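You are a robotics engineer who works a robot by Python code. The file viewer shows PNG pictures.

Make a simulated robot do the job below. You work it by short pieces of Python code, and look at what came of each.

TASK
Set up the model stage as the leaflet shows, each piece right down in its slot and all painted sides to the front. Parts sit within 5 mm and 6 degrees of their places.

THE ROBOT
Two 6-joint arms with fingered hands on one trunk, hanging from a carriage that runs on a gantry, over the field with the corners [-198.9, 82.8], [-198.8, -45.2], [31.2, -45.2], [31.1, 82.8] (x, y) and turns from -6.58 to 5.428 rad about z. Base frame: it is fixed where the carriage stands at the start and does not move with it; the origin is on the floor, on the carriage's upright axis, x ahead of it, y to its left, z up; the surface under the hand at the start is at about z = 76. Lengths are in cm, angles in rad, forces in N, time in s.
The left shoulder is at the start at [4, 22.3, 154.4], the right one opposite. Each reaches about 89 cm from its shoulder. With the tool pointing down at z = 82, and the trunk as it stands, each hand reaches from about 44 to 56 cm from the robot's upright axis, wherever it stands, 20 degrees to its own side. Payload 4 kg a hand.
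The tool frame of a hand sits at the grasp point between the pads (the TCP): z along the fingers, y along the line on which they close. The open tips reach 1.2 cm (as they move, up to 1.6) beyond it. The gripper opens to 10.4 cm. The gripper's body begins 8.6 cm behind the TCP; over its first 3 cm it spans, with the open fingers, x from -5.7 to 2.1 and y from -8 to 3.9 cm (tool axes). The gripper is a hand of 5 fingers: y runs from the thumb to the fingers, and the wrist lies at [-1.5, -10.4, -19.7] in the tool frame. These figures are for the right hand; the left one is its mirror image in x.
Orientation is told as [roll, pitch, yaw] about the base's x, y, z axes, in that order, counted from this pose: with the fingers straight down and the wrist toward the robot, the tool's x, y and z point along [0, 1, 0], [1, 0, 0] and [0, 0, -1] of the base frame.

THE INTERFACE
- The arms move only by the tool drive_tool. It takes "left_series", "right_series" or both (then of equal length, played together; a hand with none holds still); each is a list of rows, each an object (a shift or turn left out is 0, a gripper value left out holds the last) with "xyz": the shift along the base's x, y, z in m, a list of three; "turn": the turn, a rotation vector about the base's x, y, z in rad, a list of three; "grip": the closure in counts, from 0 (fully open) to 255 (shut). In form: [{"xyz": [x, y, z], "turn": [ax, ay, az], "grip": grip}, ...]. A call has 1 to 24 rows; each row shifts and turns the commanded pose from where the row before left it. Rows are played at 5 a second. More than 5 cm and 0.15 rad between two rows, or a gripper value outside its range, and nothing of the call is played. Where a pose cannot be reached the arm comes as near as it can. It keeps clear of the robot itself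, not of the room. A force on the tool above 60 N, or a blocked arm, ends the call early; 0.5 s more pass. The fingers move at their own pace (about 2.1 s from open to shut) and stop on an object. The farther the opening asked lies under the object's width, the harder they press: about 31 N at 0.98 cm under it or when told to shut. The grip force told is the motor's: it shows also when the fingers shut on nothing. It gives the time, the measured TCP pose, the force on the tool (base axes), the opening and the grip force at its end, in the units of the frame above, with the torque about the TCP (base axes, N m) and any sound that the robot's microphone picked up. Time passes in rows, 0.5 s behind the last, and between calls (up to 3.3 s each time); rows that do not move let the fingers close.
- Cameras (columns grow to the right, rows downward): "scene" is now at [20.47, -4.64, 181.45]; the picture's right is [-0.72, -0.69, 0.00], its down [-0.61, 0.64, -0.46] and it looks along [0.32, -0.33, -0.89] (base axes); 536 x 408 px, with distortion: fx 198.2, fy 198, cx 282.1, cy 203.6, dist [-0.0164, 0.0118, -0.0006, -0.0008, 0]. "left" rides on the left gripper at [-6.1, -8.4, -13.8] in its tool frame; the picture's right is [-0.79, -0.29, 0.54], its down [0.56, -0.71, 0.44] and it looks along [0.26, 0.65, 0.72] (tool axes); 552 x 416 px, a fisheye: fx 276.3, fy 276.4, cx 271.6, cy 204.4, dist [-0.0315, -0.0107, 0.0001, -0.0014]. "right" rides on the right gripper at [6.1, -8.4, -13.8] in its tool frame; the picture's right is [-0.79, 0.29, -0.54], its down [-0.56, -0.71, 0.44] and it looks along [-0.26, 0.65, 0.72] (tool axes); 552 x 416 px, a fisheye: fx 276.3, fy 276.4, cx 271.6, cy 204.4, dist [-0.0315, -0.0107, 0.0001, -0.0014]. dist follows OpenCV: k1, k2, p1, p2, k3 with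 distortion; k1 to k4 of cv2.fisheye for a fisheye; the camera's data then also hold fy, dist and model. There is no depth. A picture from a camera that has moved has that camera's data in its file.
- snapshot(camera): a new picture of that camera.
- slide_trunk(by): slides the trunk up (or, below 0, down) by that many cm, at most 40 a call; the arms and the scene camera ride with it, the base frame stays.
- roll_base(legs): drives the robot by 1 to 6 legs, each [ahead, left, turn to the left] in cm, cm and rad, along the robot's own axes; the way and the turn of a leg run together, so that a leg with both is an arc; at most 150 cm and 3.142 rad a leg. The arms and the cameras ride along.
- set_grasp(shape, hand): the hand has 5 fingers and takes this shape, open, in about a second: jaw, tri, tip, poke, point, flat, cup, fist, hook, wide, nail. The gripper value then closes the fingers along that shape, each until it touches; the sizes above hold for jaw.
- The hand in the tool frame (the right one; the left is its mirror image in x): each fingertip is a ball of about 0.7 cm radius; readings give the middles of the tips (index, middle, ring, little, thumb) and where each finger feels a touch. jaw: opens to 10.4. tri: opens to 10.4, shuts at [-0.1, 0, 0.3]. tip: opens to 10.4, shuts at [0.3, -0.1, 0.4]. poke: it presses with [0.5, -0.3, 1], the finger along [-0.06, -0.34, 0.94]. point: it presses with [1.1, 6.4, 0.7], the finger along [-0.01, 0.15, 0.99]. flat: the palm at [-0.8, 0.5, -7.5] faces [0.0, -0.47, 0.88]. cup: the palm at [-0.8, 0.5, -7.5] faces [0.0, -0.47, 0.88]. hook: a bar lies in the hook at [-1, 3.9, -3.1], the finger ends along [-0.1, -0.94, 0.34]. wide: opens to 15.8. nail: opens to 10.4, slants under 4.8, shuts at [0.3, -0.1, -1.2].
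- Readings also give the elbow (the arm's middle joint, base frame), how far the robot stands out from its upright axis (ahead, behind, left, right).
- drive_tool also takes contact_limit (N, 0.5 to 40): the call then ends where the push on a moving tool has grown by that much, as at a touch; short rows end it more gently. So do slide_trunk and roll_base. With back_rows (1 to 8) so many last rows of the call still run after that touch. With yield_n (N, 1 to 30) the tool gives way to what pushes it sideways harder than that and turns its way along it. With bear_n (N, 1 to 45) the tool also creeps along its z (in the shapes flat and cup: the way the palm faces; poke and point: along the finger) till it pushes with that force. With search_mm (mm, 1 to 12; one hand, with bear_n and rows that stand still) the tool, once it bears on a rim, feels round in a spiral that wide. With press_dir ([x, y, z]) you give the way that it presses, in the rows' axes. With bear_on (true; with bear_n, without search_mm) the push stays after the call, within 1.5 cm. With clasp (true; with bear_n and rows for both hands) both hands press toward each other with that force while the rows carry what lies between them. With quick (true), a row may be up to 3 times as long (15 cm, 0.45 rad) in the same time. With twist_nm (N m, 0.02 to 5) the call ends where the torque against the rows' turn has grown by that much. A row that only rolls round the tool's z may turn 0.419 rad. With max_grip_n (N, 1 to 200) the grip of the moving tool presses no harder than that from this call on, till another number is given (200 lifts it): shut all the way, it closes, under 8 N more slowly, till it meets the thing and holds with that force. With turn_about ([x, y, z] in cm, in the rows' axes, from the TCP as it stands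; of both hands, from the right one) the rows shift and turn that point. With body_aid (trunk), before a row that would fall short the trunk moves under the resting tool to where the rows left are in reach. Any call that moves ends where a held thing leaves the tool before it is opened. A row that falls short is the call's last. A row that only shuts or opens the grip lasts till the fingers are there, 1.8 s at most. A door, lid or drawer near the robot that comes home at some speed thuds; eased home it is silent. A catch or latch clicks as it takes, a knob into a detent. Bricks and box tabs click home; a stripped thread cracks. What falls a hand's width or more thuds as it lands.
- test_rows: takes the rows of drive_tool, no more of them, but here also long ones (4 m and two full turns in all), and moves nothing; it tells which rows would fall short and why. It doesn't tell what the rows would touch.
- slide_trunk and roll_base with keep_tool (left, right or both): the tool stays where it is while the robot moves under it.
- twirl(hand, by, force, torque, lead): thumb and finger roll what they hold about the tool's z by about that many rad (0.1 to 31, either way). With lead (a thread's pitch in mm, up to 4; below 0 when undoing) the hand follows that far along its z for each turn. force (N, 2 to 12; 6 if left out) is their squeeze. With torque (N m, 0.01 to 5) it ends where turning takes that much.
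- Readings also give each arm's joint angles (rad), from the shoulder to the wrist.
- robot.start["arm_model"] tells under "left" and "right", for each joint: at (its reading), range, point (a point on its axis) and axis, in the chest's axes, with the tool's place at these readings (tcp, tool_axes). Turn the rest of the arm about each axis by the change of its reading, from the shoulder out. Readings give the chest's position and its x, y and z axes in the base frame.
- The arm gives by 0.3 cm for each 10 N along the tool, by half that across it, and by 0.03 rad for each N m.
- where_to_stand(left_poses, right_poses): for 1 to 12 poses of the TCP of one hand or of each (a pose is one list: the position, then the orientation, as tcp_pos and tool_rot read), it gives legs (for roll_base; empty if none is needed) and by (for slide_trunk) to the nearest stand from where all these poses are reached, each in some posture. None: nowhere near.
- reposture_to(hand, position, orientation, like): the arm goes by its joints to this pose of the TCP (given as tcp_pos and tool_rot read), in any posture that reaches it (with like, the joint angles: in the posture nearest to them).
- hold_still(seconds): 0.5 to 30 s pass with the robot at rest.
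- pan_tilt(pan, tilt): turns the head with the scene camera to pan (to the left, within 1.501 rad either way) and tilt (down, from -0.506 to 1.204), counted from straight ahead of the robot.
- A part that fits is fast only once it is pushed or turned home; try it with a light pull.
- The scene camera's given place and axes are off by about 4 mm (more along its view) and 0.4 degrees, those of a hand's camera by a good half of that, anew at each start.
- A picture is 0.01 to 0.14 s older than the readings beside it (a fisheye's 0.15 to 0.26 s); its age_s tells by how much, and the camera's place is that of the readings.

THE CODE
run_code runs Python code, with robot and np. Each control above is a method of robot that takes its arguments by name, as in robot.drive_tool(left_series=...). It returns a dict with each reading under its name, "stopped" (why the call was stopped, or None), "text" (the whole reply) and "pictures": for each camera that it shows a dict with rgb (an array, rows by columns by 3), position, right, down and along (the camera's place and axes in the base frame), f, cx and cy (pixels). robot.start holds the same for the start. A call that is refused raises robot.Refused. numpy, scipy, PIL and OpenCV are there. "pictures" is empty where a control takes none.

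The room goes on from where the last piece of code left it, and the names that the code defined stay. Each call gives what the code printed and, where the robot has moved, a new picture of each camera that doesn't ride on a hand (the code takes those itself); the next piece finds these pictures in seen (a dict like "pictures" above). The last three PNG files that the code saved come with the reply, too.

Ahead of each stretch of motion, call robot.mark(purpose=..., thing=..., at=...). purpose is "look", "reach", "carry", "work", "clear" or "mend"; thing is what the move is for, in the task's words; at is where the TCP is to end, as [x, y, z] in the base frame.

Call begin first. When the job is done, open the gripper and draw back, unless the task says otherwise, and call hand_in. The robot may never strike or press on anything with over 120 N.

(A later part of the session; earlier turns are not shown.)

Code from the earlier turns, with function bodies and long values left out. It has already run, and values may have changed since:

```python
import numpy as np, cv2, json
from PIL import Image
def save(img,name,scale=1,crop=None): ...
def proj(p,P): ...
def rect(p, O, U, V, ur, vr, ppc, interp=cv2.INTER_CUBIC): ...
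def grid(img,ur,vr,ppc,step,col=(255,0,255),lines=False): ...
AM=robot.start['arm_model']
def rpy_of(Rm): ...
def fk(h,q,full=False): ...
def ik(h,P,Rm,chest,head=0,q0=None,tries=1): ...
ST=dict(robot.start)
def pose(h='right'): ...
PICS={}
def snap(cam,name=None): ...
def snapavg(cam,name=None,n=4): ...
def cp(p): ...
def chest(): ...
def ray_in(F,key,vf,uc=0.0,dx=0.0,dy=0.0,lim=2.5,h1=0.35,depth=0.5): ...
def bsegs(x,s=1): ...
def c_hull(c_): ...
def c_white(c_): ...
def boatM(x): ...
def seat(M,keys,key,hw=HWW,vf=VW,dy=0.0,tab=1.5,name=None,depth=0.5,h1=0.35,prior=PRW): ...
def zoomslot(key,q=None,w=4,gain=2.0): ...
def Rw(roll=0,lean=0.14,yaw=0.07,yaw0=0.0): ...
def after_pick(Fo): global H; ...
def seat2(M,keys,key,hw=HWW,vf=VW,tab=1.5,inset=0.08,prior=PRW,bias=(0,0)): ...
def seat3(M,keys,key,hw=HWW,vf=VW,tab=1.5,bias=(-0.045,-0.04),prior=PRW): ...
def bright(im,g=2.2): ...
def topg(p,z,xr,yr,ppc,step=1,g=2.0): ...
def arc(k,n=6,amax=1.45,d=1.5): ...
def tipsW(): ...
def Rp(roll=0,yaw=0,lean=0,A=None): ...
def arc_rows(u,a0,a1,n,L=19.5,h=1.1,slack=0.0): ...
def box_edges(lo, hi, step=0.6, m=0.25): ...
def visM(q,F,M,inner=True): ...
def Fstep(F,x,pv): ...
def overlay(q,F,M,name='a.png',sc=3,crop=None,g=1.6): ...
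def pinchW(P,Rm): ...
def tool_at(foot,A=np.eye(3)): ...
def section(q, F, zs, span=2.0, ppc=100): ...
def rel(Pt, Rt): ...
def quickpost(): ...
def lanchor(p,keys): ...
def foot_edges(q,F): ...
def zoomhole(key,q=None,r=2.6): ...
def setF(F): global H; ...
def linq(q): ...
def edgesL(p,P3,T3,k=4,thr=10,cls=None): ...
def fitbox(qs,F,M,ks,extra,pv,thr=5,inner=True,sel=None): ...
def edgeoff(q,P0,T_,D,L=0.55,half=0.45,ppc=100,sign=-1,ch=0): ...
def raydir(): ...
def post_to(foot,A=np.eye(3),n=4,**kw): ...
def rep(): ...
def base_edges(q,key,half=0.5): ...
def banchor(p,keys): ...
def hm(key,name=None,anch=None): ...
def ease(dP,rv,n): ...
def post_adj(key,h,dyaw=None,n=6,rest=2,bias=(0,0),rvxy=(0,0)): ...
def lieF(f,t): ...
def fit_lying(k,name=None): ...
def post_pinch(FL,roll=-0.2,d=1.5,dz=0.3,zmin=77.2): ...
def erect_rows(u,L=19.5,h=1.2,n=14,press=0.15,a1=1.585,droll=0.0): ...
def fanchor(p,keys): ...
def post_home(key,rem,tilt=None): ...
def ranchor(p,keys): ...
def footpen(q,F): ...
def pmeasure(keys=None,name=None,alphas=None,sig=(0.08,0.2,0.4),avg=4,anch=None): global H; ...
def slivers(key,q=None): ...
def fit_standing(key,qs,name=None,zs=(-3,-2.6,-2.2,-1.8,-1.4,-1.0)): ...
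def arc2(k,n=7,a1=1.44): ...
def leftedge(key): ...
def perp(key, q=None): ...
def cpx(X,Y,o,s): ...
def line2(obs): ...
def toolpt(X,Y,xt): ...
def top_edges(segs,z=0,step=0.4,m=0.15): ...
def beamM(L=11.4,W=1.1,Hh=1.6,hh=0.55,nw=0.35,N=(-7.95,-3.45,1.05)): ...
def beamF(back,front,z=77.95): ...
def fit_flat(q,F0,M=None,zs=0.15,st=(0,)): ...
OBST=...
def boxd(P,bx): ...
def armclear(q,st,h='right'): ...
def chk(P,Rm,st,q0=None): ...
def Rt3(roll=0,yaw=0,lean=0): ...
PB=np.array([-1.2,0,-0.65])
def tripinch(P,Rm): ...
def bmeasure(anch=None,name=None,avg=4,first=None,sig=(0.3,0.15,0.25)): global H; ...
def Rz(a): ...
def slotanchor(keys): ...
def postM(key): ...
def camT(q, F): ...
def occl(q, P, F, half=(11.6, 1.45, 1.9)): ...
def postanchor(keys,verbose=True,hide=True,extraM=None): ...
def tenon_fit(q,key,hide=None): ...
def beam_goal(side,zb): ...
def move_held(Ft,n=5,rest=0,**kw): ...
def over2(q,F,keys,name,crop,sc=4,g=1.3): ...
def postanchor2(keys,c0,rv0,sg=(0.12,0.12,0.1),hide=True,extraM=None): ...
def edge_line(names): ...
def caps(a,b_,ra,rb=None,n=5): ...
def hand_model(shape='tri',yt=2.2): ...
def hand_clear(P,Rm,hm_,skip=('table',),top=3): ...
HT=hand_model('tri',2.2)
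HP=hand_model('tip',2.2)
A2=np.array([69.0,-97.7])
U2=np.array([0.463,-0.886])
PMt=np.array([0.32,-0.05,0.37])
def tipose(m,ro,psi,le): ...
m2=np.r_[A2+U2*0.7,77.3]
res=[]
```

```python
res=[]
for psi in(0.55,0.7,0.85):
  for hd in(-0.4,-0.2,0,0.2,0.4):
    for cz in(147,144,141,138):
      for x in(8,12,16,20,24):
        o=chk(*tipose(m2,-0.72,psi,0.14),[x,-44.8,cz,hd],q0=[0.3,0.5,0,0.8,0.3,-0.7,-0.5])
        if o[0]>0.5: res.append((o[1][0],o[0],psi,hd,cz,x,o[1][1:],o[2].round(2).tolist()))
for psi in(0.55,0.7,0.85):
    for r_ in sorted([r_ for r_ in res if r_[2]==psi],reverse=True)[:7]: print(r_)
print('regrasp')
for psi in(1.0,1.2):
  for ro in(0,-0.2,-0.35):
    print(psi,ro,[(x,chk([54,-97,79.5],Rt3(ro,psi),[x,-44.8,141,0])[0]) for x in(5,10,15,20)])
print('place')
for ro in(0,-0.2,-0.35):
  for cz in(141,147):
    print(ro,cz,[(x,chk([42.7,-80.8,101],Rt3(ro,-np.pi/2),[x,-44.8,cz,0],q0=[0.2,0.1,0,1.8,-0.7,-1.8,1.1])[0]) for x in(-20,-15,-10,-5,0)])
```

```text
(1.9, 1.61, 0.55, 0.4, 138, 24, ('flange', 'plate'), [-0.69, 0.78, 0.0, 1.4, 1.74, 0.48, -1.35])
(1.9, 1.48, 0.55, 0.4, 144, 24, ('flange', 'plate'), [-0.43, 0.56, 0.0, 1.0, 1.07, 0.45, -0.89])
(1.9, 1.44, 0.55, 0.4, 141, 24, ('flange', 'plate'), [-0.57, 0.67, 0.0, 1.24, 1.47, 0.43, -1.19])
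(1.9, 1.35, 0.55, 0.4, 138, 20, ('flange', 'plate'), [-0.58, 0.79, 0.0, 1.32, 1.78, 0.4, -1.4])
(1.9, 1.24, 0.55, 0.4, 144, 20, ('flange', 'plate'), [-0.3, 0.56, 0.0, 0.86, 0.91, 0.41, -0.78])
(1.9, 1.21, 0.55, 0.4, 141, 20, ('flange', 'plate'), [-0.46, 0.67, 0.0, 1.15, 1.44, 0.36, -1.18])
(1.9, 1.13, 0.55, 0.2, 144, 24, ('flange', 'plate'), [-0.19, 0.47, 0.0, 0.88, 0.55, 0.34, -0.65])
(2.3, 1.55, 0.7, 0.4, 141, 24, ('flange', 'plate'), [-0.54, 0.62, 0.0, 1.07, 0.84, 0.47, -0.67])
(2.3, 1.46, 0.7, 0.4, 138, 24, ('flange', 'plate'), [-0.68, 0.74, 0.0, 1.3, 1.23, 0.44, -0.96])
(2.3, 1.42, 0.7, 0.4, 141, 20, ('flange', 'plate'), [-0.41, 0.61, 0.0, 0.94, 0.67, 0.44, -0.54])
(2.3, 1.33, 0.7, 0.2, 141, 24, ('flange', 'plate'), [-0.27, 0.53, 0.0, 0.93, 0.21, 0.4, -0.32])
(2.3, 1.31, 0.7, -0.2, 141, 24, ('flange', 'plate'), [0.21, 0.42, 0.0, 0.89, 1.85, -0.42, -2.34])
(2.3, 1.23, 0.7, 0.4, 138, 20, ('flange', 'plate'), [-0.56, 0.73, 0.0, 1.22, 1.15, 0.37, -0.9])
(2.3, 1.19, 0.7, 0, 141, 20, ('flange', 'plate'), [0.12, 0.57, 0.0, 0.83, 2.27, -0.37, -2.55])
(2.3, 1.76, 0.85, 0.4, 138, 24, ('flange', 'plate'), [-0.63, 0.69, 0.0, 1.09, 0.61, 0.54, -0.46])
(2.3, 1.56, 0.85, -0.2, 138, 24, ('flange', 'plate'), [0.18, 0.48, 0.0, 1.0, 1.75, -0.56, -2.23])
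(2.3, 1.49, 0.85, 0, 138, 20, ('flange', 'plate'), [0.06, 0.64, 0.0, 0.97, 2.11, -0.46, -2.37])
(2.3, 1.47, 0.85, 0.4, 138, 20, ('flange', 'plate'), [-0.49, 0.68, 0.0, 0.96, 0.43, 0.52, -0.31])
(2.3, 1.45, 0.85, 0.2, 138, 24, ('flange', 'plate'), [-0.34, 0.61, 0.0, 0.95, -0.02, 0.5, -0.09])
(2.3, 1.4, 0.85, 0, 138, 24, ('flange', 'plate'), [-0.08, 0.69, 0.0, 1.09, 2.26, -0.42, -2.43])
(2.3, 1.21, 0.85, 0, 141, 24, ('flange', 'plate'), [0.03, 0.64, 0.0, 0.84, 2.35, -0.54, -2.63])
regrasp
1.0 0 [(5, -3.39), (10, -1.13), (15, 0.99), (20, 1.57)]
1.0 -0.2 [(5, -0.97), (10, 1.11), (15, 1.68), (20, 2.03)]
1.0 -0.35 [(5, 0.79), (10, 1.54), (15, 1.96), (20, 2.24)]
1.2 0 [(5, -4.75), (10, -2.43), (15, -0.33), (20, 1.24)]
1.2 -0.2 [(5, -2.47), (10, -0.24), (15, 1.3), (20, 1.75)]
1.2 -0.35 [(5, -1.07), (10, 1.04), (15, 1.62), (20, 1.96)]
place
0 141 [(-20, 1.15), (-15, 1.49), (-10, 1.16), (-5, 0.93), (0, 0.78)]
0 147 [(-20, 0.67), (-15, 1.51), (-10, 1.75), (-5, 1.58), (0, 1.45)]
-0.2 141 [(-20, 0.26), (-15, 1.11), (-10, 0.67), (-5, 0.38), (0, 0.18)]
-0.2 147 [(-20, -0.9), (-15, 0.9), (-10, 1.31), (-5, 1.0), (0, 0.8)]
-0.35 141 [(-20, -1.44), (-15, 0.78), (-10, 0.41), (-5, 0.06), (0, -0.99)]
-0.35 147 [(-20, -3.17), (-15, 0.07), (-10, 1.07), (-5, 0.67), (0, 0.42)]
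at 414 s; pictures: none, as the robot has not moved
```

```python
p=snap('scene');c_,hd=chest();print(p['position']-c_,c_)
for rx in(12,9,6,3,0):
    print(rx,[proj(p,np.array([[c_[0]+rx,c_[1],z]]))[0].round().tolist() for z in(95,101,110,120)])
G_,Rg=tipose(m2,-0.72,0.7,0.14)
print(robot.where_to_stand(right_poses=[list(map(float,G_))+list(map(float,rpy_of(Rg)))])['text'])
def scan(st,wps,q0,n=6):
    q=np.array(q0,float);out=[]
    for (a,b_) in zip(wps[:-1],wps[1:]):
        for t in np.linspace(0,1,n)[1:]:
            v=np.array(a)*(1-t)+np.array(b_)*t;P,Rm=tipose(v[:3],*v[3:]);q,e,m=ik('right',P,Rm,st[:3],st[3],q0=q)
            out.append((v.round(2).tolist(),round(e,2),round(m,2),q[3:].round(2).tolist(),armclear(q,st),hand_clear(P,Rm,HP,top=2)))
    return out
for st in([20,-44.8,141,0],[22,-44.8,141,-0.25],[20,-44.8,139,-0.25]):
    print(st)
    for o in scan(st,[[55,-98,88,-0.5,0.6,0.14],[63,-97,79.7,-0.72,0.7,0.2],[67.8,-95.5,77.3,-0.72,0.68,0.14],[*m2,-0.72,0.68,0.14],[63,-98.5,79.4,-0.72,0.85,0.14],[46,-95,79.4,-0.45,1.15,0.05]],[0,0.6,0,1.4,0.7,-0.6,-0.5],3): print('  ',o)
```

```text
[23.    0.02 27.65] [ -7.91  -5.   141.  ]
12 [[282.0, 376.0], [282.0, 380.0], [282.0, 389.0], [282.0, 403.0]]
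9 [[282.0, 390.0], [282.0, 396.0], [282.0, 408.0], [282.0, 429.0]]
6 [[282.0, 405.0], [282.0, 413.0], [282.0, 429.0], [282.0, 457.0]]
3 [[282.0, 422.0], [282.0, 432.0], [282.0, 453.0], [282.0, 491.0]]
0 [[282.0, 439.0], [282.0, 453.0], [282.0, 480.0], [282.0, 531.0]]
legs: [[22.33, -39.93, 0.0]]
by: -20.0
[20, -44.8, 141, 0]
   ([59.0, -97.5, 83.85, -0.61, 0.65, 0.17], np.float64(0.0), np.float64(0.72), [1.55, 1.01, -0.04, -0.97], (7.8, 'fore', 'FR'), [(1.8, 'curl', 'plate'), (2.5, 'fing', 'plate')])
   ([63.0, -97.0, 79.7, -0.72, 0.7, 0.2], np.float64(0.0), np.float64(0.18), [1.13, 2.68, -0.3, -2.73], (6.1, 'fore', 'FR'), [(0.3, 'thumb', 'rack'), (0.4, 'curl', 'plate')])
   ([65.4, -96.25, 78.5, -0.72, 0.69, 0.17], np.float64(0.0), np.float64(0.46), [1.11, 2.4, -0.25, -2.55], (4.3, 'fore', 'FR'), [(0.4, 'curl', 'plate'), (0.4, 'thumb', 'rack')])
   ([67.8, -95.5, 77.3, -0.72, 0.68, 0.14], np.float64(0.0), np.float64(0.64), [1.06, 2.12, -0.22, -2.37], (2.4, 'fore', 'FR'), [(1.0, 'thumb', 'rack'), (1.2, 'cam', 'rack')])
   ([68.56, -96.91, 77.3, -0.72, 0.68, 0.14], np.float64(0.0), np.float64(0.54), [0.97, 2.21, -0.27, -2.46], (2.9, 'flange', 'plate'), [(1.2, 'cam', 'rack'), (1.3, 'back', 'plate')])
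   ([69.32, -98.32, 77.3, -0.72, 0.68, 0.14], np.float64(0.0), np.float64(0.47), [0.85, 2.27, -0.34, -2.54], (2.2, 'flange', 'plate'), [(1.2, 'back', 'plate'), (1.2, 'cam', 'rack')])
   ([66.16, -98.41, 78.35, -0.72, 0.76, 0.14], np.float64(0.0), np.float64(0.49), [0.99, 2.3, -0.38, -2.51], (5.1, 'flange', 'plate'), [(0.5, 'curl', 'plate'), (0.7, 'back', 'plate')])
   ([63.0, -98.5, 79.4, -0.72, 0.85, 0.14], np.float64(0.0), np.float64(0.44), [1.06, 2.41, -0.45, -2.56], (6.9, 'flange', 'rack'), [(0.3, 'thumb', 'rack'), (0.4, 'curl', 'plate')])
   ([54.5, -96.75, 79.4, -0.58, 1.0, 0.1], np.float64(0.0), np.float64(0.5), [1.26, 2.37, -0.51, -2.41], (10.0, 'flange', 'rack'), [(0.1, 'thumb', 'rack'), (0.6, 'fing', 'rack')])
   ([46.0, -95.0, 79.4, -0.45, 1.15, 0.05], np.float64(0.0), np.float64(0.48), [1.38, 2.39, -0.58, -2.39], (11.7, 'flange', 'table'), [(2.9, 'fing', 'rack'), (4.6, 'thumb', 'rack')])
[22, -44.8, 141, -0.25]
   ([59.0, -97.5, 83.85, -0.61, 0.65, 0.17], np.float64(0.0), np.float64(0.89), [1.51, 1.19, -0.39, -1.42], (5.1, 'fore', 'FR'), [(1.8, 'curl', 'plate'), (2.5, 'fing', 'plate')])
   ([63.0, -97.0, 79.7, -0.72, 0.7, 0.2], np.float64(0.0), np.float64(0.83), [1.19, 1.75, -0.4, -2.14], (2.2, 'fore', 'FR'), [(0.3, 'thumb', 'rack'), (0.4, 'curl', 'plate')])
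   ([65.4, -96.25, 78.5, -0.72, 0.69, 0.17], np.float64(0.0), np.float64(0.77), [1.09, 1.65, -0.39, -2.14], (0.2, 'fore', 'FR'), [(0.4, 'curl', 'plate'), (0.4, 'thumb', 'rack')])
   ([67.8, -95.5, 77.3, -0.72, 0.68, 0.14], np.float64(0.0), np.float64(0.72), [0.97, 1.61, -0.38, -2.18], (-0.7, 'fore', 'FR'), [(1.0, 'thumb', 'rack'), (1.2, 'cam', 'rack')])
   ([68.56, -96.91, 77.3, -0.72, 0.68, 0.14], np.float64(0.0), np.float64(0.71), [0.86, 1.71, -0.41, -2.29], (0.9, 'fore', 'FR'), [(1.2, 'cam', 'rack'), (1.3, 'back', 'plate')])
   ([69.32, -98.32, 77.3, -0.72, 0.68, 0.14], np.float64(0.0), np.float64(0.56), [0.71, 1.84, -0.46, -2.44], (2.2, 'flange', 'plate'), [(1.2, 'back', 'plate'), (1.2, 'cam', 'rack')])
   ([66.16, -98.41, 78.35, -0.72, 0.76, 0.14], np.float64(0.0), np.float64(0.71), [0.92, 1.75, -0.51, -2.3], (2.8, 'fore', 'FR'), [(0.5, 'curl', 'plate'), (0.7, 'back', 'plate')])
   ([63.0, -98.5, 79.4, -0.72, 0.85, 0.14], np.float64(0.0), np.float64(0.73), [1.05, 1.79, -0.59, -2.28], (4.5, 'fore', 'FR'), [(0.3, 'thumb', 'rack'), (0.4, 'curl', 'plate')])
   ([54.5, -96.75, 79.4, -0.58, 1.0, 0.1], np.float64(0.0), np.float64(0.9), [1.27, 1.72, -0.72, -2.1], (8.9, 'fore', 'FR'), [(0.1, 'thumb', 'rack'), (0.6, 'fing', 'rack')])
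   ([46.0, -95.0, 79.4, -0.45, 1.15, 0.05], np.float64(0.0), np.float64(0.88), [1.42, 1.74, -0.83, -2.05], (11.7, 'flange', 'table'), [(2.9, 'fing', 'rack'), (4.6, 'thumb', 'rack')])
[20, -44.8, 139, -0.25]
   ([59.0, -97.5, 83.85, -0.61, 0.65, 0.17], np.float64(0.0), np.float64(0.88), [1.54, 1.07, -0.43, -1.3], (4.8, 'fore', 'FR'), [(1.8, 'curl', 'plate'), (2.5, 'fing', 'plate')])
   ([63.0, -97.0, 79.7, -0.72, 0.7, 0.2], np.float64(0.0), np.float64(0.81), [1.25, 1.54, -0.39, -1.94], (1.9, 'fore', 'FR'), [(0.3, 'thumb', 'rack'), (0.4, 'curl', 'plate')])
   ([65.4, -96.25, 78.5, -0.72, 0.69, 0.17], np.float64(0.0), np.float64(0.75), [1.15, 1.45, -0.38, -1.94], (-0.5, 'fore', 'FR'), [(0.4, 'curl', 'plate'), (0.4, 'thumb', 'rack')])
   ([67.8, -95.5, 77.3, -0.72, 0.68, 0.14], np.float64(0.0), np.float64(0.69), [1.03, 1.4, -0.37, -1.99], (-1.8, 'fore', 'FR'), [(1.0, 'thumb', 'rack'), (1.2, 'cam', 'rack')])
   ([68.56, -96.91, 77.3, -0.72, 0.68, 0.14], np.float64(0.0), np.float64(0.71), [0.93, 1.51, -0.39, -2.09], (-0.5, 'fore', 'FR'), [(1.2, 'cam', 'rack'), (1.3, 'back', 'plate')])
   ([69.32, -98.32, 77.3, -0.72, 0.68, 0.14], np.float64(0.0), np.float64(0.73), [0.81, 1.63, -0.42, -2.22], (1.0, 'fore', 'FR'), [(1.2, 'back', 'plate'), (1.2, 'cam', 'rack')])
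   ([66.16, -98.41, 78.35, -0.72, 0.76, 0.14], np.float64(0.0), np.float64(0.79), [0.99, 1.59, -0.5, -2.13], (1.8, 'fore', 'FR'), [(0.5, 'curl', 'plate'), (0.7, 'back', 'plate')])
   ([63.0, -98.5, 79.4, -0.72, 0.85, 0.14], np.float64(0.0), np.float64(0.87), [1.11, 1.66, -0.57, -2.13], (4.1, 'fore', 'FR'), [(0.3, 'thumb', 'rack'), (0.4, 'curl', 'plate')])
   ([54.5, -96.75, 79.4, -0.58, 1.0, 0.1], np.float64(0.0), np.float64(1.0), [1.33, 1.63, -0.72, -1.98], (9.0, 'fore', 'FR'), [(0.1, 'thumb', 'rack'), (0.6, 'fing', 'rack')])
   ([46.0, -95.0, 79.4, -0.45, 1.15, 0.05], np.float64(0.0), np.float64(0.9), [1.48, 1.68, -0.83, -1.95], (11.7, 'flange', 'table'), [(2.9, 'fing', 'rack'), (4.6, 'thumb', 'rack')])
at 414 s; pictures: scene
```

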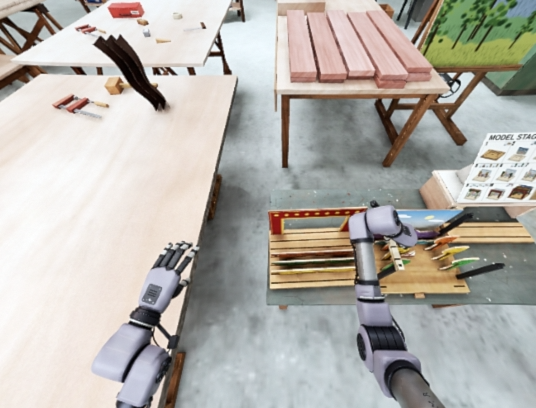

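```python
def hc1(P,Rm,hm_):
    S,nm=hm_;W=np.array(P)+S[:,:3]@Rm.T;m=9
    for k in('plate','rack','panel','leaf1','BR'):
        lo,hi=np.array(OBST[k][0]),np.array(OBST[k][1]);d=boxd(W,OBST[k]);ins=d==0;d[ins]=-np.minimum(W[ins]-lo,hi-W[ins]).min(1);m=min(m,(d-S[:,3]).min())
    return m
HP2=hand_model('tip',1.7)
for x in(69.3,67.8,66,64.5,63,61.5,60,58):
    res=[]
    for z in np.arange(77.3,82.1,0.4):
      for ro in np.arange(-1.1,-0.6,0.06):
        for psi in(0.6,0.8,1.0):
          for le in(0.05,0.15):
            res.append((round(float(hc1(*tipose([x,-98,z],ro,psi,le),HP)),2),round(z,1),round(ro,2),psi,le))
    print(x,[sorted([r_ for r_ in res if r_[3]==ps],reverse=True)[0] for ps in(0.6,0.8,1.0)])
```

```text
69.3 [(1.11, np.float64(77.3), np.float64(-0.68), 0.6, 0.15), (1.04, np.float64(77.3), np.float64(-0.68), 0.8, 0.15), (1.01, np.float64(77.3), np.float64(-0.68), 1.0, 0.15)]
67.8 [(1.18, np.float64(77.7), np.float64(-0.74), 0.6, 0.15), (1.16, np.float64(77.7), np.float64(-0.74), 0.8, 0.15), (1.23, np.float64(77.3), np.float64(-0.68), 1.0, 0.15)]
66 [(0.78, np.float64(78.5), np.float64(-0.86), 0.6, 0.05), (0.78, np.float64(78.5), np.float64(-0.86), 0.8, 0.05), (0.86, np.float64(78.1), np.float64(-0.8), 1.0, 0.05)]
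64.5 [(0.4, np.float64(78.9), np.float64(-0.92), 0.6, 0.05), (0.9, np.float64(79.7), np.float64(-1.04), 0.8, 0.05), (1.39, np.float64(80.1), np.float64(-1.1), 1.0, 0.05)]
63 [(1.1, np.float64(80.5), np.float64(-1.04), 0.6, 0.15), (1.53, np.float64(80.9), np.float64(-1.1), 0.8, 0.15), (1.59, np.float64(80.9), np.float64(-1.1), 1.0, 0.15)]
61.5 [(1.85, np.float64(81.3), np.float64(-1.1), 0.6, 0.15), (1.99, np.float64(81.7), np.float64(-1.1), 0.8, 0.15), (2.25, np.float64(81.7), np.float64(-1.1), 1.0, 0.15)]
60 [(2.47, np.float64(81.7), np.float64(-1.1), 0.6, 0.05), (2.47, np.float64(81.7), np.float64(-1.04), 0.8, 0.05), (2.47, np.float64(81.7), np.float64(-0.98), 1.0, 0.05)]
58 [(2.49, np.float64(81.7), np.float64(-0.62), 0.6, 0.05), (2.49, np.float64(81.7), np.float64(-0.68), 0.8, 0.05), (2.49, np.float64(81.7), np.float64(-0.68), 1.0, 0.05)]
at 414 s; pictures: none, as the robot has not moved
```

```python
WIN=[[52,-99,86,-0.8,0.8,0.1],[60,-97.5,81.6,-1.02,0.85,0.1],[63,-96.5,80.6,-1.06,0.85,0.12],[64.6,-95.8,79.6,-1.01,0.85,0.07],[66.2,-95.3,78.35,-0.85,0.78,0.07],[67.8,-95.5,77.45,-0.73,0.68,0.14],[*m2,-0.70,0.65,0.15]]
WOUT=[[*m2,-0.70,0.65,0.15],[67.8,-98.3,77.6,-0.73,0.7,0.15],[66,-98.2,78.4,-0.85,0.77,0.06],[64.5,-98,79.7,-1.02,0.83,0.06],[63,-97.8,80.7,-1.06,0.88,0.12],[59,-97,81.4,-0.95,0.98,0.08],[52,-95.5,80.8,-0.65,1.1,0.03],[46.5,-93.5,79.35,-0.45,1.12,0.0]]
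for st in([20,-44.8,141,0.35],[20,-44.8,141,0.55],[17,-44.8,140,0.45],[20,-44.8,144,0.45],[20,-44.8,141,0]):
    o=scan(st,WIN+WOUT[1:],[-0.4,0.6,0,1.4,0.5,0.5,-0.3] if st[3]>0 else [0,0.6,0,1.2,2.3,-0.5,-2.4],2)
    print(st,'err',max(a[1] for a in o),'marg',min(a[2] for a in o),'arm',min(a[4] for a in o),'hand',min(a[5][0] for a in o));print('    ',[a[3] for a in o])
```

```text
[20, -44.8, 141, 0.35] err 0.0 marg 0.14 arm (2.1, 'flange', 'plate') hand (0.8, 'curl', 'plate')
     [[1.26, 0.88, 0.69, -1.05], [1.14, 0.77, 0.7, -1.0], [1.16, 0.8, 0.58, -1.04], [1.24, 1.02, 0.39, -1.1], [1.19, 1.05, 0.33, -0.97], [0.98, 0.7, 0.36, -0.59], [0.99, 0.64, 0.43, -0.56], [1.14, 0.87, 0.42, -0.92], [1.1, 0.79, 0.61, -1.0], [1.05, 0.67, 0.75, -0.89], [1.19, 0.61, 0.7, -0.79], [1.29, 0.38, 0.61, -0.43], [1.32, 0.17, 0.55, -0.19]]
[20, -44.8, 141, 0.55] err 0.0 marg 0.02 arm (2.1, 'flange', 'plate') hand (0.8, 'curl', 'plate')
     [[1.21, 1.06, 0.87, -1.05], [1.11, 1.0, 0.88, -1.04], [1.15, 1.06, 0.76, -1.09], [1.23, 1.25, 0.6, -1.11], [1.19, 1.29, 0.54, -0.97], [1.02, 1.1, 0.52, -0.73], [1.01, 1.02, 0.58, -0.69], [1.13, 1.15, 0.61, -0.97], [1.08, 1.04, 0.78, -1.04], [1.02, 0.91, 0.91, -0.93], [1.14, 0.83, 0.87, -0.85], [1.24, 0.6, 0.76, -0.55], [1.27, 0.42, 0.68, -0.35]]
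[17, -44.8, 140, 0.45] err 0.0 marg 0.06 arm (2.1, 'flange', 'plate') hand (0.8, 'curl', 'plate')
     [[1.29, 1.08, 0.73, -1.11], [1.17, 0.97, 0.73, -1.08], [1.2, 1.03, 0.62, -1.13], [1.26, 1.26, 0.45, -1.19], [1.2, 1.3, 0.38, -1.06], [1.01, 0.98, 0.38, -0.72], [1.02, 0.9, 0.44, -0.67], [1.16, 1.12, 0.46, -1.02], [1.14, 1.01, 0.64, -1.08], [1.08, 0.86, 0.77, -0.95], [1.22, 0.82, 0.73, -0.87], [1.33, 0.6, 0.63, -0.54], [1.37, 0.41, 0.55, -0.31]]
[20, -44.8, 144, 0.45] err 0.0 marg 0.2 arm (2.1, 'flange', 'plate') hand (0.8, 'curl', 'plate')
     [[1.02, 0.79, 0.82, -0.92], [0.86, 0.7, 0.86, -0.88], [0.9, 0.71, 0.74, -0.9], [1.0, 0.83, 0.54, -0.88], [0.92, 0.8, 0.49, -0.69], [0.63, 0.52, 0.58, -0.38], [0.65, 0.5, 0.63, -0.39], [0.86, 0.7, 0.59, -0.73], [0.81, 0.69, 0.78, -0.86], [0.73, 0.59, 0.93, -0.77], [0.94, 0.55, 0.85, -0.71], [1.07, 0.32, 0.74, -0.4], [1.12, 0.15, 0.67, -0.19]]
[20, -44.8, 141, 0] err 4.9 marg 0.0 arm (2.1, 'flange', 'plate') hand (0.8, 'curl', 'plate')
     [[1.22, 2.76, -0.32, -3.0], [1.17, 2.68, -0.33, -3.0], [1.15, 2.61, -0.3, -3.0], [1.1, 2.45, -0.25, -2.8], [1.07, 2.16, -0.21, -2.41], [0.88, 2.23, -0.31, -2.47], [0.9, 2.37, -0.35, -2.6], [1.01, 2.5, -0.31, -2.84], [1.1, 2.62, -0.31, -3.0], [1.1, 2.69, -0.41, -3.0], [1.17, 2.74, -0.48, -3.0], [1.38, 2.49, -0.46, -2.59], [1.52, 2.18, -0.43, -2.2]]
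at 414 s; pictures: none, as the robot has not moved
```

```python
ST2=[20,-44.8,141,0.33]
OBST['beamL']=([32.5,-46.4,98.5],[55.2,-44,100.2])
c_,hd=chest();st0=[*c_,hd];qn=np.array(ST['right_joint angles']);print(qn,st0)
q1=ik('right',pose()[0]+[-1,0,6],pose()[1],c_,hd,q0=qn)[0]
for pre in([50,-101,98,-0.7,0.75,0.1],[48,-103,93,-0.8,0.8,0.1],[50,-102,90,-0.8,0.8,0.1]):
    Pp,Rp_=tipose(pre[:3],*pre[3:]);q2,e,m=ik('right',Pp,Rp_,ST2[:3],ST2[3],q0=[-0.6,0.7,0,1.4,0.9,0.5,-1]);print(pre,q2.round(2),round(e,2),round(m,2))
    for t in np.linspace(0,1,8):
        q=q1+(q2-q1)*t;T,A=fk('right',q);P_=c_+Rz(hd)@T;print('   ',P_.round(0),armclear(q,st0),hand_clear(P_,Rz(hd)@A,HT,top=1))
    o=[]
    for t in np.linspace(0,1,12):
        st=np.array(st0)*(1-t)+np.array(ST2)*t;T,A=fk('right',q2);P_=st[:3]+Rz(st[3])@T;o.append((min(armclear(q2,st),hand_clear(P_,Rz(st[3])@A,HT,top=1)[0]),P_.round(0).tolist()))
    print('   roll',min(o))
```

```text
[ 0.39  0.04  0.    1.44 -0.69 -1.74  1.38] [np.float64(-7.91), np.float64(-5.0), np.float64(141.0), np.float64(-0.0028999918703743553)]
[50, -101, 98, -0.7, 0.75, 0.1] [-1.15  0.89  0.    1.46  1.09  0.9  -0.72] 10.77 0.0
    [ 42. -45. 106.] (16.4, 'flange', 'beamL') [(4.9, 'thumb', 'beamL')]
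    [ 41. -49.  95.] (5.3, 'flange', 'beamL') [(-2.2, 'thumb', 'beamL')]
    [ 37. -50.  86.] (-3.2, 'flange', 'beamL') [(-4.8, 'fing', 'trees')]
    [ 30. -52.  81.] (4.8, 'wrist', 'beamL') [(1.1, 'fing', 'trees')]
    [ 23. -54.  78.] (13.3, 'flange', 'table') [(5.1, 'curl', 'table')]
    [ 16. -58.  79.] (18.8, 'flange', 'table') [(8.7, 'curl', 'table')]
    [ 10. -64.  83.] (26.8, 'flange', 'table') [(17.0, 'curl', 'table')]
    [  3. -71.  90.] (35.4, 'flange', 'table') [(26.7, 'curl', 'table')]
   roll ((2.5, 'fing', 'FR'), [30.0, -89.0, 90.0])
[48, -103, 93, -0.8, 0.8, 0.1] [-1.15  0.81  0.    1.41  1.03  0.92 -0.79] 5.7 0.0
    [ 42. -45. 106.] (16.4, 'flange', 'beamL') [(4.9, 'thumb', 'beamL')]
    [ 41. -48.  95.] (5.1, 'flange', 'beamL') [(-1.9, 'thumb', 'beamL')]
    [ 36. -50.  86.] (-3.5, 'flange', 'beamL') [(-4.2, 'fing', 'trees')]
    [ 30. -51.  79.] (5.1, 'wrist', 'beamL') [(1.7, 'fing', 'trees')]
    [ 22. -53.  77.] (12.6, 'flange', 'table') [(3.7, 'curl', 'table')]
    [ 14. -57.  77.] (19.2, 'flange', 'table') [(8.8, 'curl', 'table')]
    [  7. -63.  82.] (28.2, 'flange', 'table') [(18.0, 'curl', 'table')]
    [ -0. -71.  89.] (37.7, 'flange', 'table') [(28.6, 'curl', 'table')]
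   roll ((4.9, 'fing', 'FR'), [27.0, -90.0, 89.0])
[50, -102, 90, -0.8, 0.8, 0.1] [-1.15  0.85  0.    1.52  1.17  0.82 -0.93] 3.03 0.0
    [ 42. -45. 106.] (16.4, 'flange', 'beamL') [(4.9, 'thumb', 'beamL')]
    [ 41. -48.  95.] (5.4, 'flange', 'beamL') [(-2.1, 'thumb', 'beamL')]
    [ 36. -49.  86.] (-3.1, 'flange', 'beamL') [(-3.9, 'fing', 'trees')]
    [ 30. -50.  80.] (4.6, 'wrist', 'beamL') [(1.2, 'fing', 'trees')]
    [ 23. -52.  78.] (13.1, 'flange', 'table') [(4.9, 'curl', 'table')]
    [ 16. -56.  78.] (18.5, 'flange', 'table') [(8.2, 'curl', 'table')]
    [  9. -62.  82.] (26.5, 'flange', 'table') [(16.4, 'curl', 'table')]
    [  2. -70.  88.] (35.2, 'flange', 'table') [(26.1, 'curl', 'table')]
   roll ((2.3, 'fing', 'FR'), [29.0, -88.0, 88.0])
at 414 s; pictures: none, as the robot has not moved
```

```python
PATH=[WIN[i] for i in(0,1,2,4,5,6)]+[WOUT[i] for i in(3,5,6,7)]
def evalst(st,q0):
    q=np.array(q0,float);o=[]
    for v in PATH:
        P,Rm=tipose(v[:3],*v[3:]);q,e,m=ik('right',P,Rm,st[:3],st[3],q0=q)
        if e>0.05: return None
        o.append((m,abs(q[5]),q[3],armclear(q,st)[0] if armclear(q,st)[1]!='flange' else 3.5,np.sign(q[5])))
    o=np.array(o);return o.min(0).round(2).tolist()+[float(o[:,4].max())]
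for nm,q0,hds in(('neg',[0.1,0.5,0,1.1,1.9,-0.5,-2.2],(-0.4,-0.3,-0.2,-0.1)),('pos',[-0.4,0.6,0,1.2,0.6,0.5,-0.7],(0.05,0.15,0.25,0.35))):
  for hd_ in hds:
    for cz in(141,143.5,146):
      for x in(17,20,23):
        o=evalst([x,-44.9,cz,hd_],q0)
        if o and o[3]>0 and o[0]>0.1: print(nm,hd_,cz,x,'marg,|j6|,j4,clear,sign',o)
```

```text
pos 0.15 141 20 marg,|j6|,j4,clear,sign [0.22, 0.29, 0.75, 0.3, 1.0, 1.0]
pos 0.15 141 23 marg,|j6|,j4,clear,sign [0.15, 0.27, 0.89, 1.0, 1.0, 1.0]
pos 0.15 143.5 20 marg,|j6|,j4,clear,sign [0.33, 0.42, 0.44, 0.5, 1.0, 1.0]
pos 0.15 143.5 23 marg,|j6|,j4,clear,sign [0.26, 0.4, 0.64, 0.9, 1.0, 1.0]
pos 0.25 141 17 marg,|j6|,j4,clear,sign [0.17, 0.28, 0.71, 1.1, 1.0, 1.0]
pos 0.25 143.5 20 marg,|j6|,j4,clear,sign [0.22, 0.4, 0.58, 1.4, 1.0, 1.0]
pos 0.25 143.5 23 marg,|j6|,j4,clear,sign [0.16, 0.39, 0.75, 1.8, 1.0, 1.0]
pos 0.35 143.5 17 marg,|j6|,j4,clear,sign [0.18, 0.42, 0.41, 1.6, 1.0, 1.0]
pos 0.35 143.5 20 marg,|j6|,j4,clear,sign [0.13, 0.41, 0.67, 2.1, 1.0, 1.0]
pos 0.35 146 23 marg,|j6|,j4,clear,sign [0.19, 0.55, 0.31, 1.3, 1.0, 1.0]
at 414 s; pictures: none, as the robot has not moved
```

```python
def armclear(q,st,h='right'):
    T,A,pts=fk(h,q,True);Rz_=Rz(st[3]);W=lambda v:np.array(st[:3])+Rz_@v
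    S,E,Wr=W(pts[1]),W(pts[3]),W(pts[5]);M1=E+(Wr-E)*0.42;out=[]
    for nm,a,b_,r in(('upper',S,E,6.5),('fore1',E,M1,5.2),('fore2',M1,Wr,3.6),('elbow',E,E,7.5),('wrist',Wr,Wr,7.5)):
        Pp=a+(b_-a)*np.linspace(0,1,12)[:,None]
        out+=[(round(float(boxd(Pp,bx).min()-r),1),nm,k) for k,bx in OBST.items()]
    return min(out)
WIN=[[52,-100,86,-0.75,0.8,0.1],[60,-98.5,81.6,-1.0,0.88,0.1],[63,-98.2,80.6,-1.04,0.88,0.12],[64.6,-98.1,79.6,-1.0,0.85,0.07],[66.5,-98.1,78.6,-0.89,0.78,0.1],[69.2,-98.3,78.5,-0.88,0.68,0.17],[*m2,-0.70,0.65,0.15]]
print([hand_clear(*tipose(v[:3],*v[3:]),HP,top=2) for v in WIN])
PATH=WIN+[WOUT[i] for i in(3,5,6,7)]
def evalst(st,q0):
    q=np.array(q0,float);o=[];w=[]
    for v in PATH:
        P,Rm=tipose(v[:3],*v[3:]);q,e,m=ik('right',P,Rm,st[:3],st[3],q0=q)
        if e>0.05: return None
        w.append(armclear(q,st));o.append((m,abs(q[5]),q[3],w[-1][0],np.sign(q[5])))
    o=np.array(o);return o.min(0).round(2).tolist()+[float(o[:,4].max()),min(w)]
for nm,q0,hds in(('neg',[0.1,0.5,0,1.1,1.9,-0.5,-2.2],(-0.45,-0.35,-0.25,-0.15)),('pos',[-0.4,0.6,0,1.2,0.6,0.5,-0.7],(0.1,0.2,0.3))):
  for hd_ in hds:
    for cz in(139,141,143.5):
      for x in(17,20,23):
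        o=evalst([x,-44.9,cz,hd_],q0)
        if o and o[3]>0 and o[0]>0.1: print(nm,hd_,cz,x,o)
```

```text
[[(6.7, 'thumb', 'rack'), (7.2, 'fing', 'rack')], [(2.3, 'thumb', 'rack'), (2.7, 'curl', 'plate')], [(1.4, 'thumb', 'rack'), (1.5, 'curl', 'plate')], [(0.8, 'curl', 'plate'), (1.0, 'thumb', 'rack')], [(0.4, 'cam', 'rack'), (0.7, 'curl', 'plate')], [(-0.3, 'cam', 'rack'), (0.8, 'curl', 'plate')], [(1.2, 'back', 'plate'), (1.4, 'cam', 'rack')]]
pos 0.1 143.5 20 [0.3, 0.37, 0.34, 0.4, 1.0, 1.0, (0.4, 'fore1', 'FR')]
pos 0.1 143.5 23 [0.32, 0.43, 0.58, 0.8, 1.0, 1.0, (0.8, 'fore1', 'FR')]
pos 0.2 139 17 [0.12, 0.3, 0.84, 0.3, 1.0, 1.0, (0.3, 'fore1', 'FR')]
pos 0.2 141 17 [0.22, 0.42, 0.64, 0.1, 1.0, 1.0, (0.1, 'fore1', 'FR')]
pos 0.2 141 20 [0.14, 0.37, 0.82, 0.7, 1.0, 1.0, (0.7, 'fore1', 'FR')]
pos 0.2 143.5 20 [0.26, 0.48, 0.51, 1.2, 1.0, 1.0, (1.2, 'fore1', 'FR')]
pos 0.2 143.5 23 [0.2, 0.48, 0.7, 1.7, 1.0, 1.0, (1.7, 'fore1', 'FR')]
pos 0.3 143.5 17 [0.22, 0.55, 0.33, 1.5, 1.0, 1.0, (1.5, 'fore1', 'FR')]
pos 0.3 143.5 20 [0.16, 0.51, 0.63, 2.1, 1.0, 1.0, (2.1, 'fore1', 'FR')]
pos 0.3 143.5 23 [0.11, 0.47, 0.79, 2.6, 1.0, 1.0, (2.6, 'fore1', 'FR')]
at 414 s; pictures: none, as the robot has not moved
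```

```python
import inspect
s=snapavg('scene','S200');r=snapavg('right','R113')
save(s['rgb'],'a.png',2);save(r['rgb'],'b.png',2)
print([k for k in PICS if not k.startswith('R')])
print(pose(),chest(),ST.keys())
print(AM['right']['range'])
print(PMt,PB)
```

```text
['S0', 'S1', 'L1', 'S1b', 'L2', 'L3', 'L4', 'L8', 'L9', 'S200']
(array([ 43.  , -45.44, 100.25]), array([[ 1.  ,  0.03, -0.  ],
       [ 0.03, -1.  , -0.07],
       [-0.  ,  0.07, -1.  ]])) (array([ -7.91,  -5.  , 141.  ]), np.float64(-0.0028999918703743553)) dict_keys(['stopped', 'text', 't', 'left_tcp_pos', 'left_tool_rot', 'left_ft_force', 'left_wrist_torque', 'left_gripper_width', 'left_gripper_force', 'left_shape', 'left_fingertips', 'left_joint angles', 'left_elbow', 'right_tcp_pos', 'right_tool_rot', 'right_ft_force', 'right_wrist_torque', 'right_gripper_width', 'right_gripper_force', 'right_shape', 'right_fingertips', 'right_joint angles', 'right_elbow', 'trunk travel left (down, up)', 'robot x, y, heading', 'stands out', 'chest position', 'chest axes', 'head pan, tilt', 'pictures', 'arm_model', "left joints allow a turn about the tool's z of", "right joints allow a turn about the tool's z of", 'left_mean force', 'right_mean force', 'right_touch', 'stopped in row 5 (right hand)', 'stopped in row 8 (right hand)', 'stopped in row 11 (right hand)', 'stopped in row 6 (right hand)', 'right hand out of reach, approached as far as the arm can', 'stopped in row 10 (right hand)', 'stopped in row 9 (right hand)', 'stopped in row 7 (right hand)', 'stopped in row 3 (right hand)', 'stopped in row 12 (right hand)'])
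[[-1.15192, 2.96706], [-0.40143, 2.56563], [0.0, 0.0], [0.03491, 2.51327], [-2.86234, 2.86234], [-2.00713, 2.00713], [-3.00197, 3.00197]]
[ 0.32 -0.05  0.37] [-1.2   0.   -0.65]
at 414 s; pictures: a.png, b.png
```

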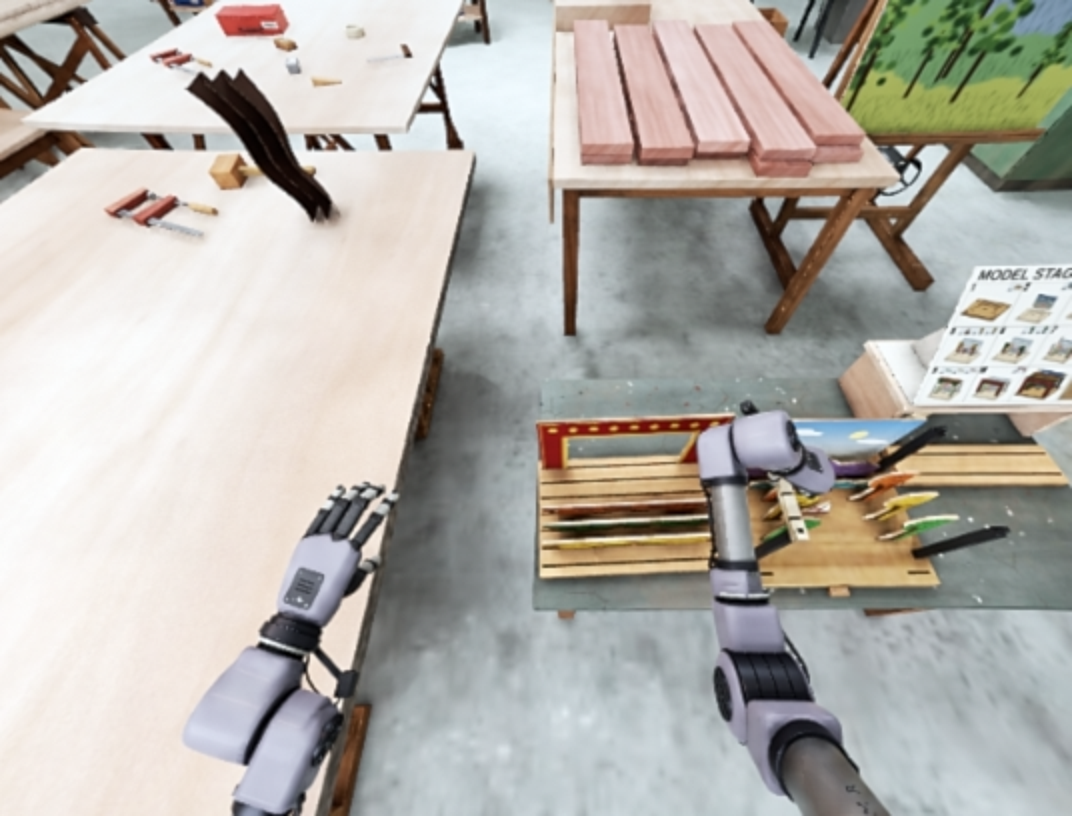

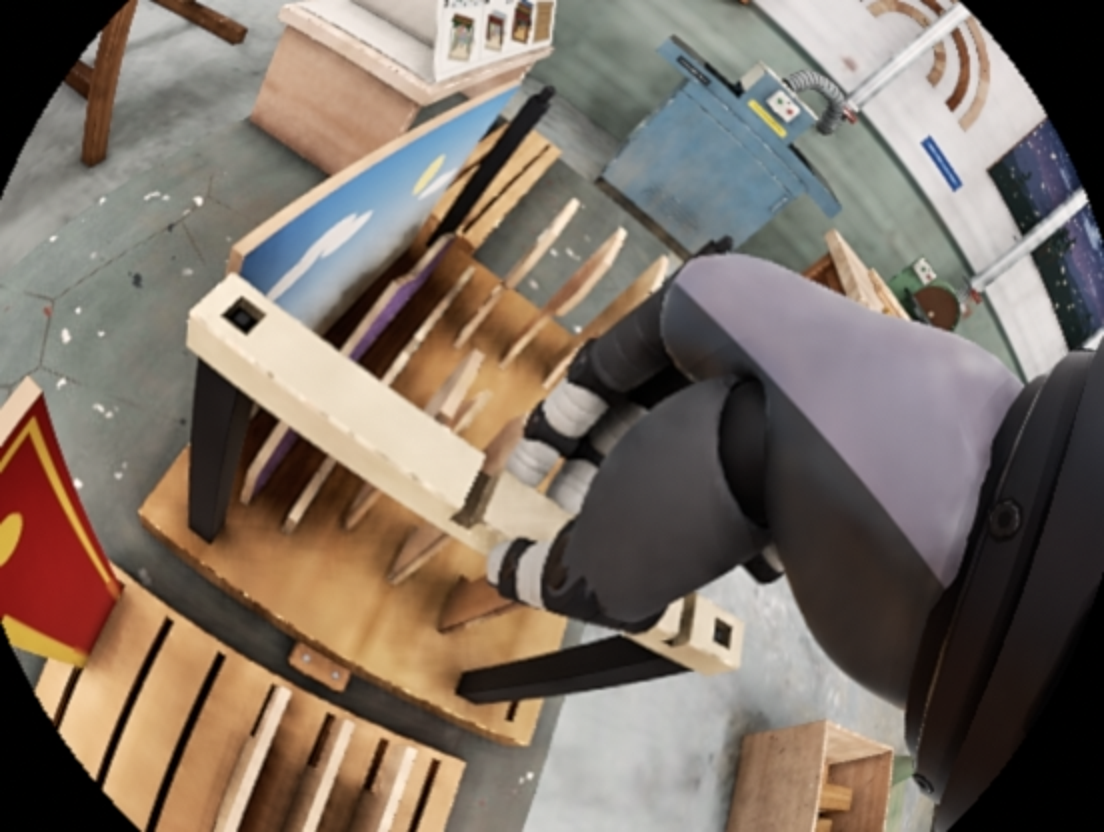

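```python
Bm=np.array([73.6,-106.6,77.95])
for k,p in PICS.items():
    try:
        q=cp(k);uv=proj(q,np.array([[69,-97.7,77.95],[78.3,-115.5,77.95]]));d=Bm-q['position']
        if d@q['along']>0 and (uv[:,0]>0).all() and (uv[:,0]<550).all() and (uv[:,1]>0).all() and (uv[:,1]<410).all() and np.linalg.norm(d)<62 or k.startswith('S'): print(k,q['position'].round(1),uv.round(0).tolist(),round(np.linalg.norm(d)))
    except Exception as e: print(k,e)
save(PICS['S1']['rgb'],'a.png',2)
```

```text
S0 [ 20.5  -4.8 181.3] [[324.0, 144.0], [329.0, 124.0]] 155
S1 [ 19.7 -56.9 181.9] [[293.0, 207.0], [307.0, 185.0]] 127
R3 [ 42.5 -93.4 122.1] [[72.0, 286.0], [145.0, 246.0]] 56
S1b [ 19.7 -56.9 181.9] [[293.0, 207.0], [307.0, 185.0]] 127
R42 [  41.7 -104.7  112. ] [[155.0, 192.0], [260.0, 223.0]] 47
R43 [  35.8 -101.2  112. ] [[189.0, 185.0], [282.0, 214.0]] 51
R48 [  47.7 -101.4  111. ] [[159.0, 224.0], [275.0, 252.0]] 42
R49 [  38.6 -101.6  124.7] [[164.0, 227.0], [249.0, 248.0]] 59
R51 [ 41.8 -85.  101.3] [[277.0, 233.0], [356.0, 257.0]] 45
R52 [ 29.9 -80.5 100.8] [[312.0, 202.0], [369.0, 229.0]] 56
R54 [ 47.4 -91.6 111.3] [[210.0, 263.0], [312.0, 278.0]] 45
R56 [  42.2 -112.   109.7] [[103.0, 114.0], [207.0, 166.0]] 45
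R58 [ 42.4 -94.7 111.3] [[208.0, 226.0], [305.0, 248.0]] 47
R60 [  47.6 -108.1  109.9] [[96.0, 149.0], [211.0, 199.0]] 41
R61 [  26.5 -106.7  110.6] [[178.0, 105.0], [255.0, 149.0]] 57
R65 [  17.9 -102.1   94.8] [[273.0, 36.0], [337.0, 90.0]] 58
R66 [  18.6 -101.5   92.1] [[257.0, 16.0], [324.0, 68.0]] 57
R67 [  19.5 -101.1   91.5] [[246.0, 4.0], [315.0, 54.0]] 56
R69 [ 19.5 -98.5  98.2] [[231.0, 35.0], [299.0, 78.0]] 58
R76 [ 44.1 -70.8 112.5] [[209.0, 219.0], [269.0, 222.0]] 58
R77 [  23.7 -101.3   92.7] [[228.0, 5.0], [305.0, 55.0]] 52
R84 [  27.5 -100.5   91.9] [[225.0, 6.0], [304.0, 62.0]] 49
R85 [ 27.4 -81.7 106.7] [[234.0, 126.0], [291.0, 155.0]] 60
R86 [ 47.7 -70.9 111.1] [[223.0, 227.0], [286.0, 228.0]] 55
R87 [ 48.8 -70.5 110.5] [[230.0, 230.0], [292.0, 231.0]] 55
R88 [ 48.8 -70.5 110.5] [[230.0, 230.0], [292.0, 231.0]] 55
R89 [ 48.5 -70.6 109.5] [[236.0, 232.0], [298.0, 235.0]] 54
R90 [ 47.5 -68.5 106.9] [[234.0, 234.0], [291.0, 237.0]] 55
R91 [ 46.9 -68.3 106.5] [[232.0, 230.0], [287.0, 234.0]] 55
R92 [ 46.9 -68.5 106.6] [[231.0, 229.0], [286.0, 234.0]] 55
R93 [ 46.7 -68.9 111.4] [[209.0, 231.0], [268.0, 236.0]] 57
R97 [ 31.  -84.8 106.2] [[217.0, 129.0], [280.0, 163.0]] 56
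R106 [ 37.1 -95.6  96.4] [[275.0, 117.0], [369.0, 162.0]] 42
R107 [ 36.7 -95.6  93.2] [[286.0, 105.0], [378.0, 155.0]] 41
R108 [ 36.5 -95.5  91.2] [[296.0, 95.0], [387.0, 149.0]] 41
S200 [ 15.2  -5.  168.5] [[455.0, 209.0], [479.0, 194.0]] 148
at 414 s; pictures: a.png
```

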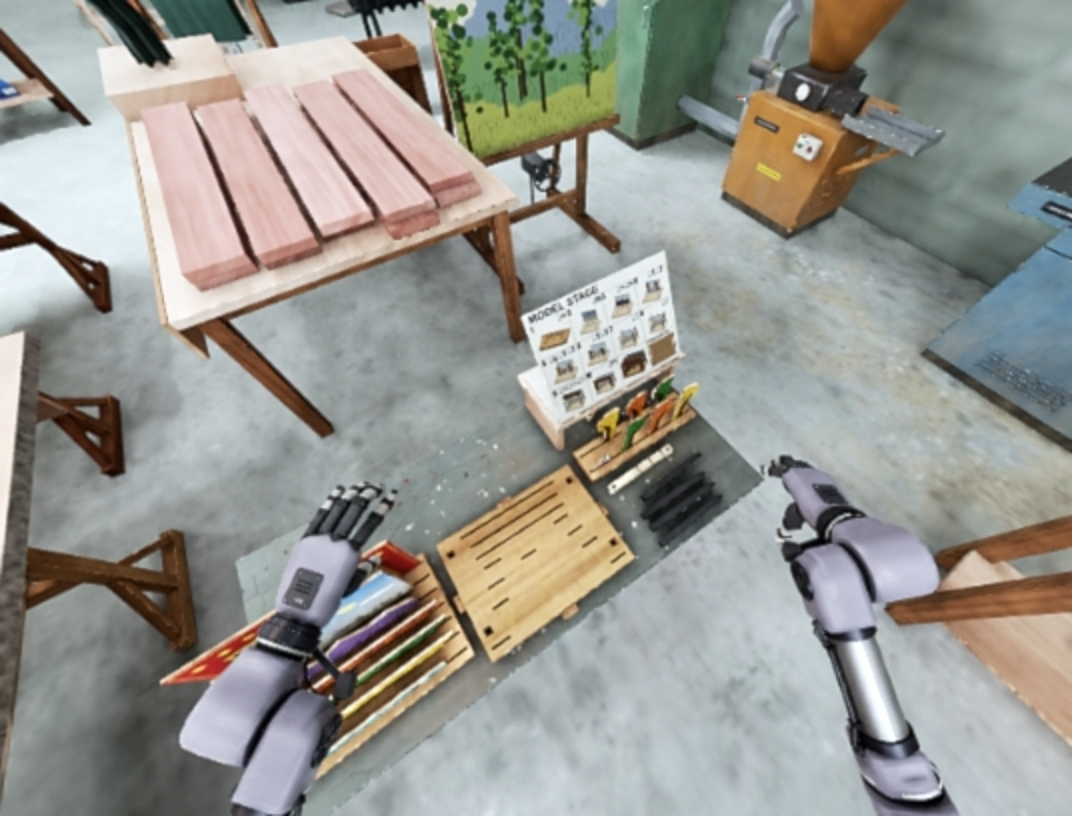

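```python
save(bright(PICS['R106']['rgb'],1.5),'a.png',2);save(bright(PICS['R84']['rgb'],1.5),'b.png',2);save(bright(PICS['R48']['rgb'],1.5),'c.png',2)
```

```text
at 414 s; pictures: a.png, b.png, c.png
```

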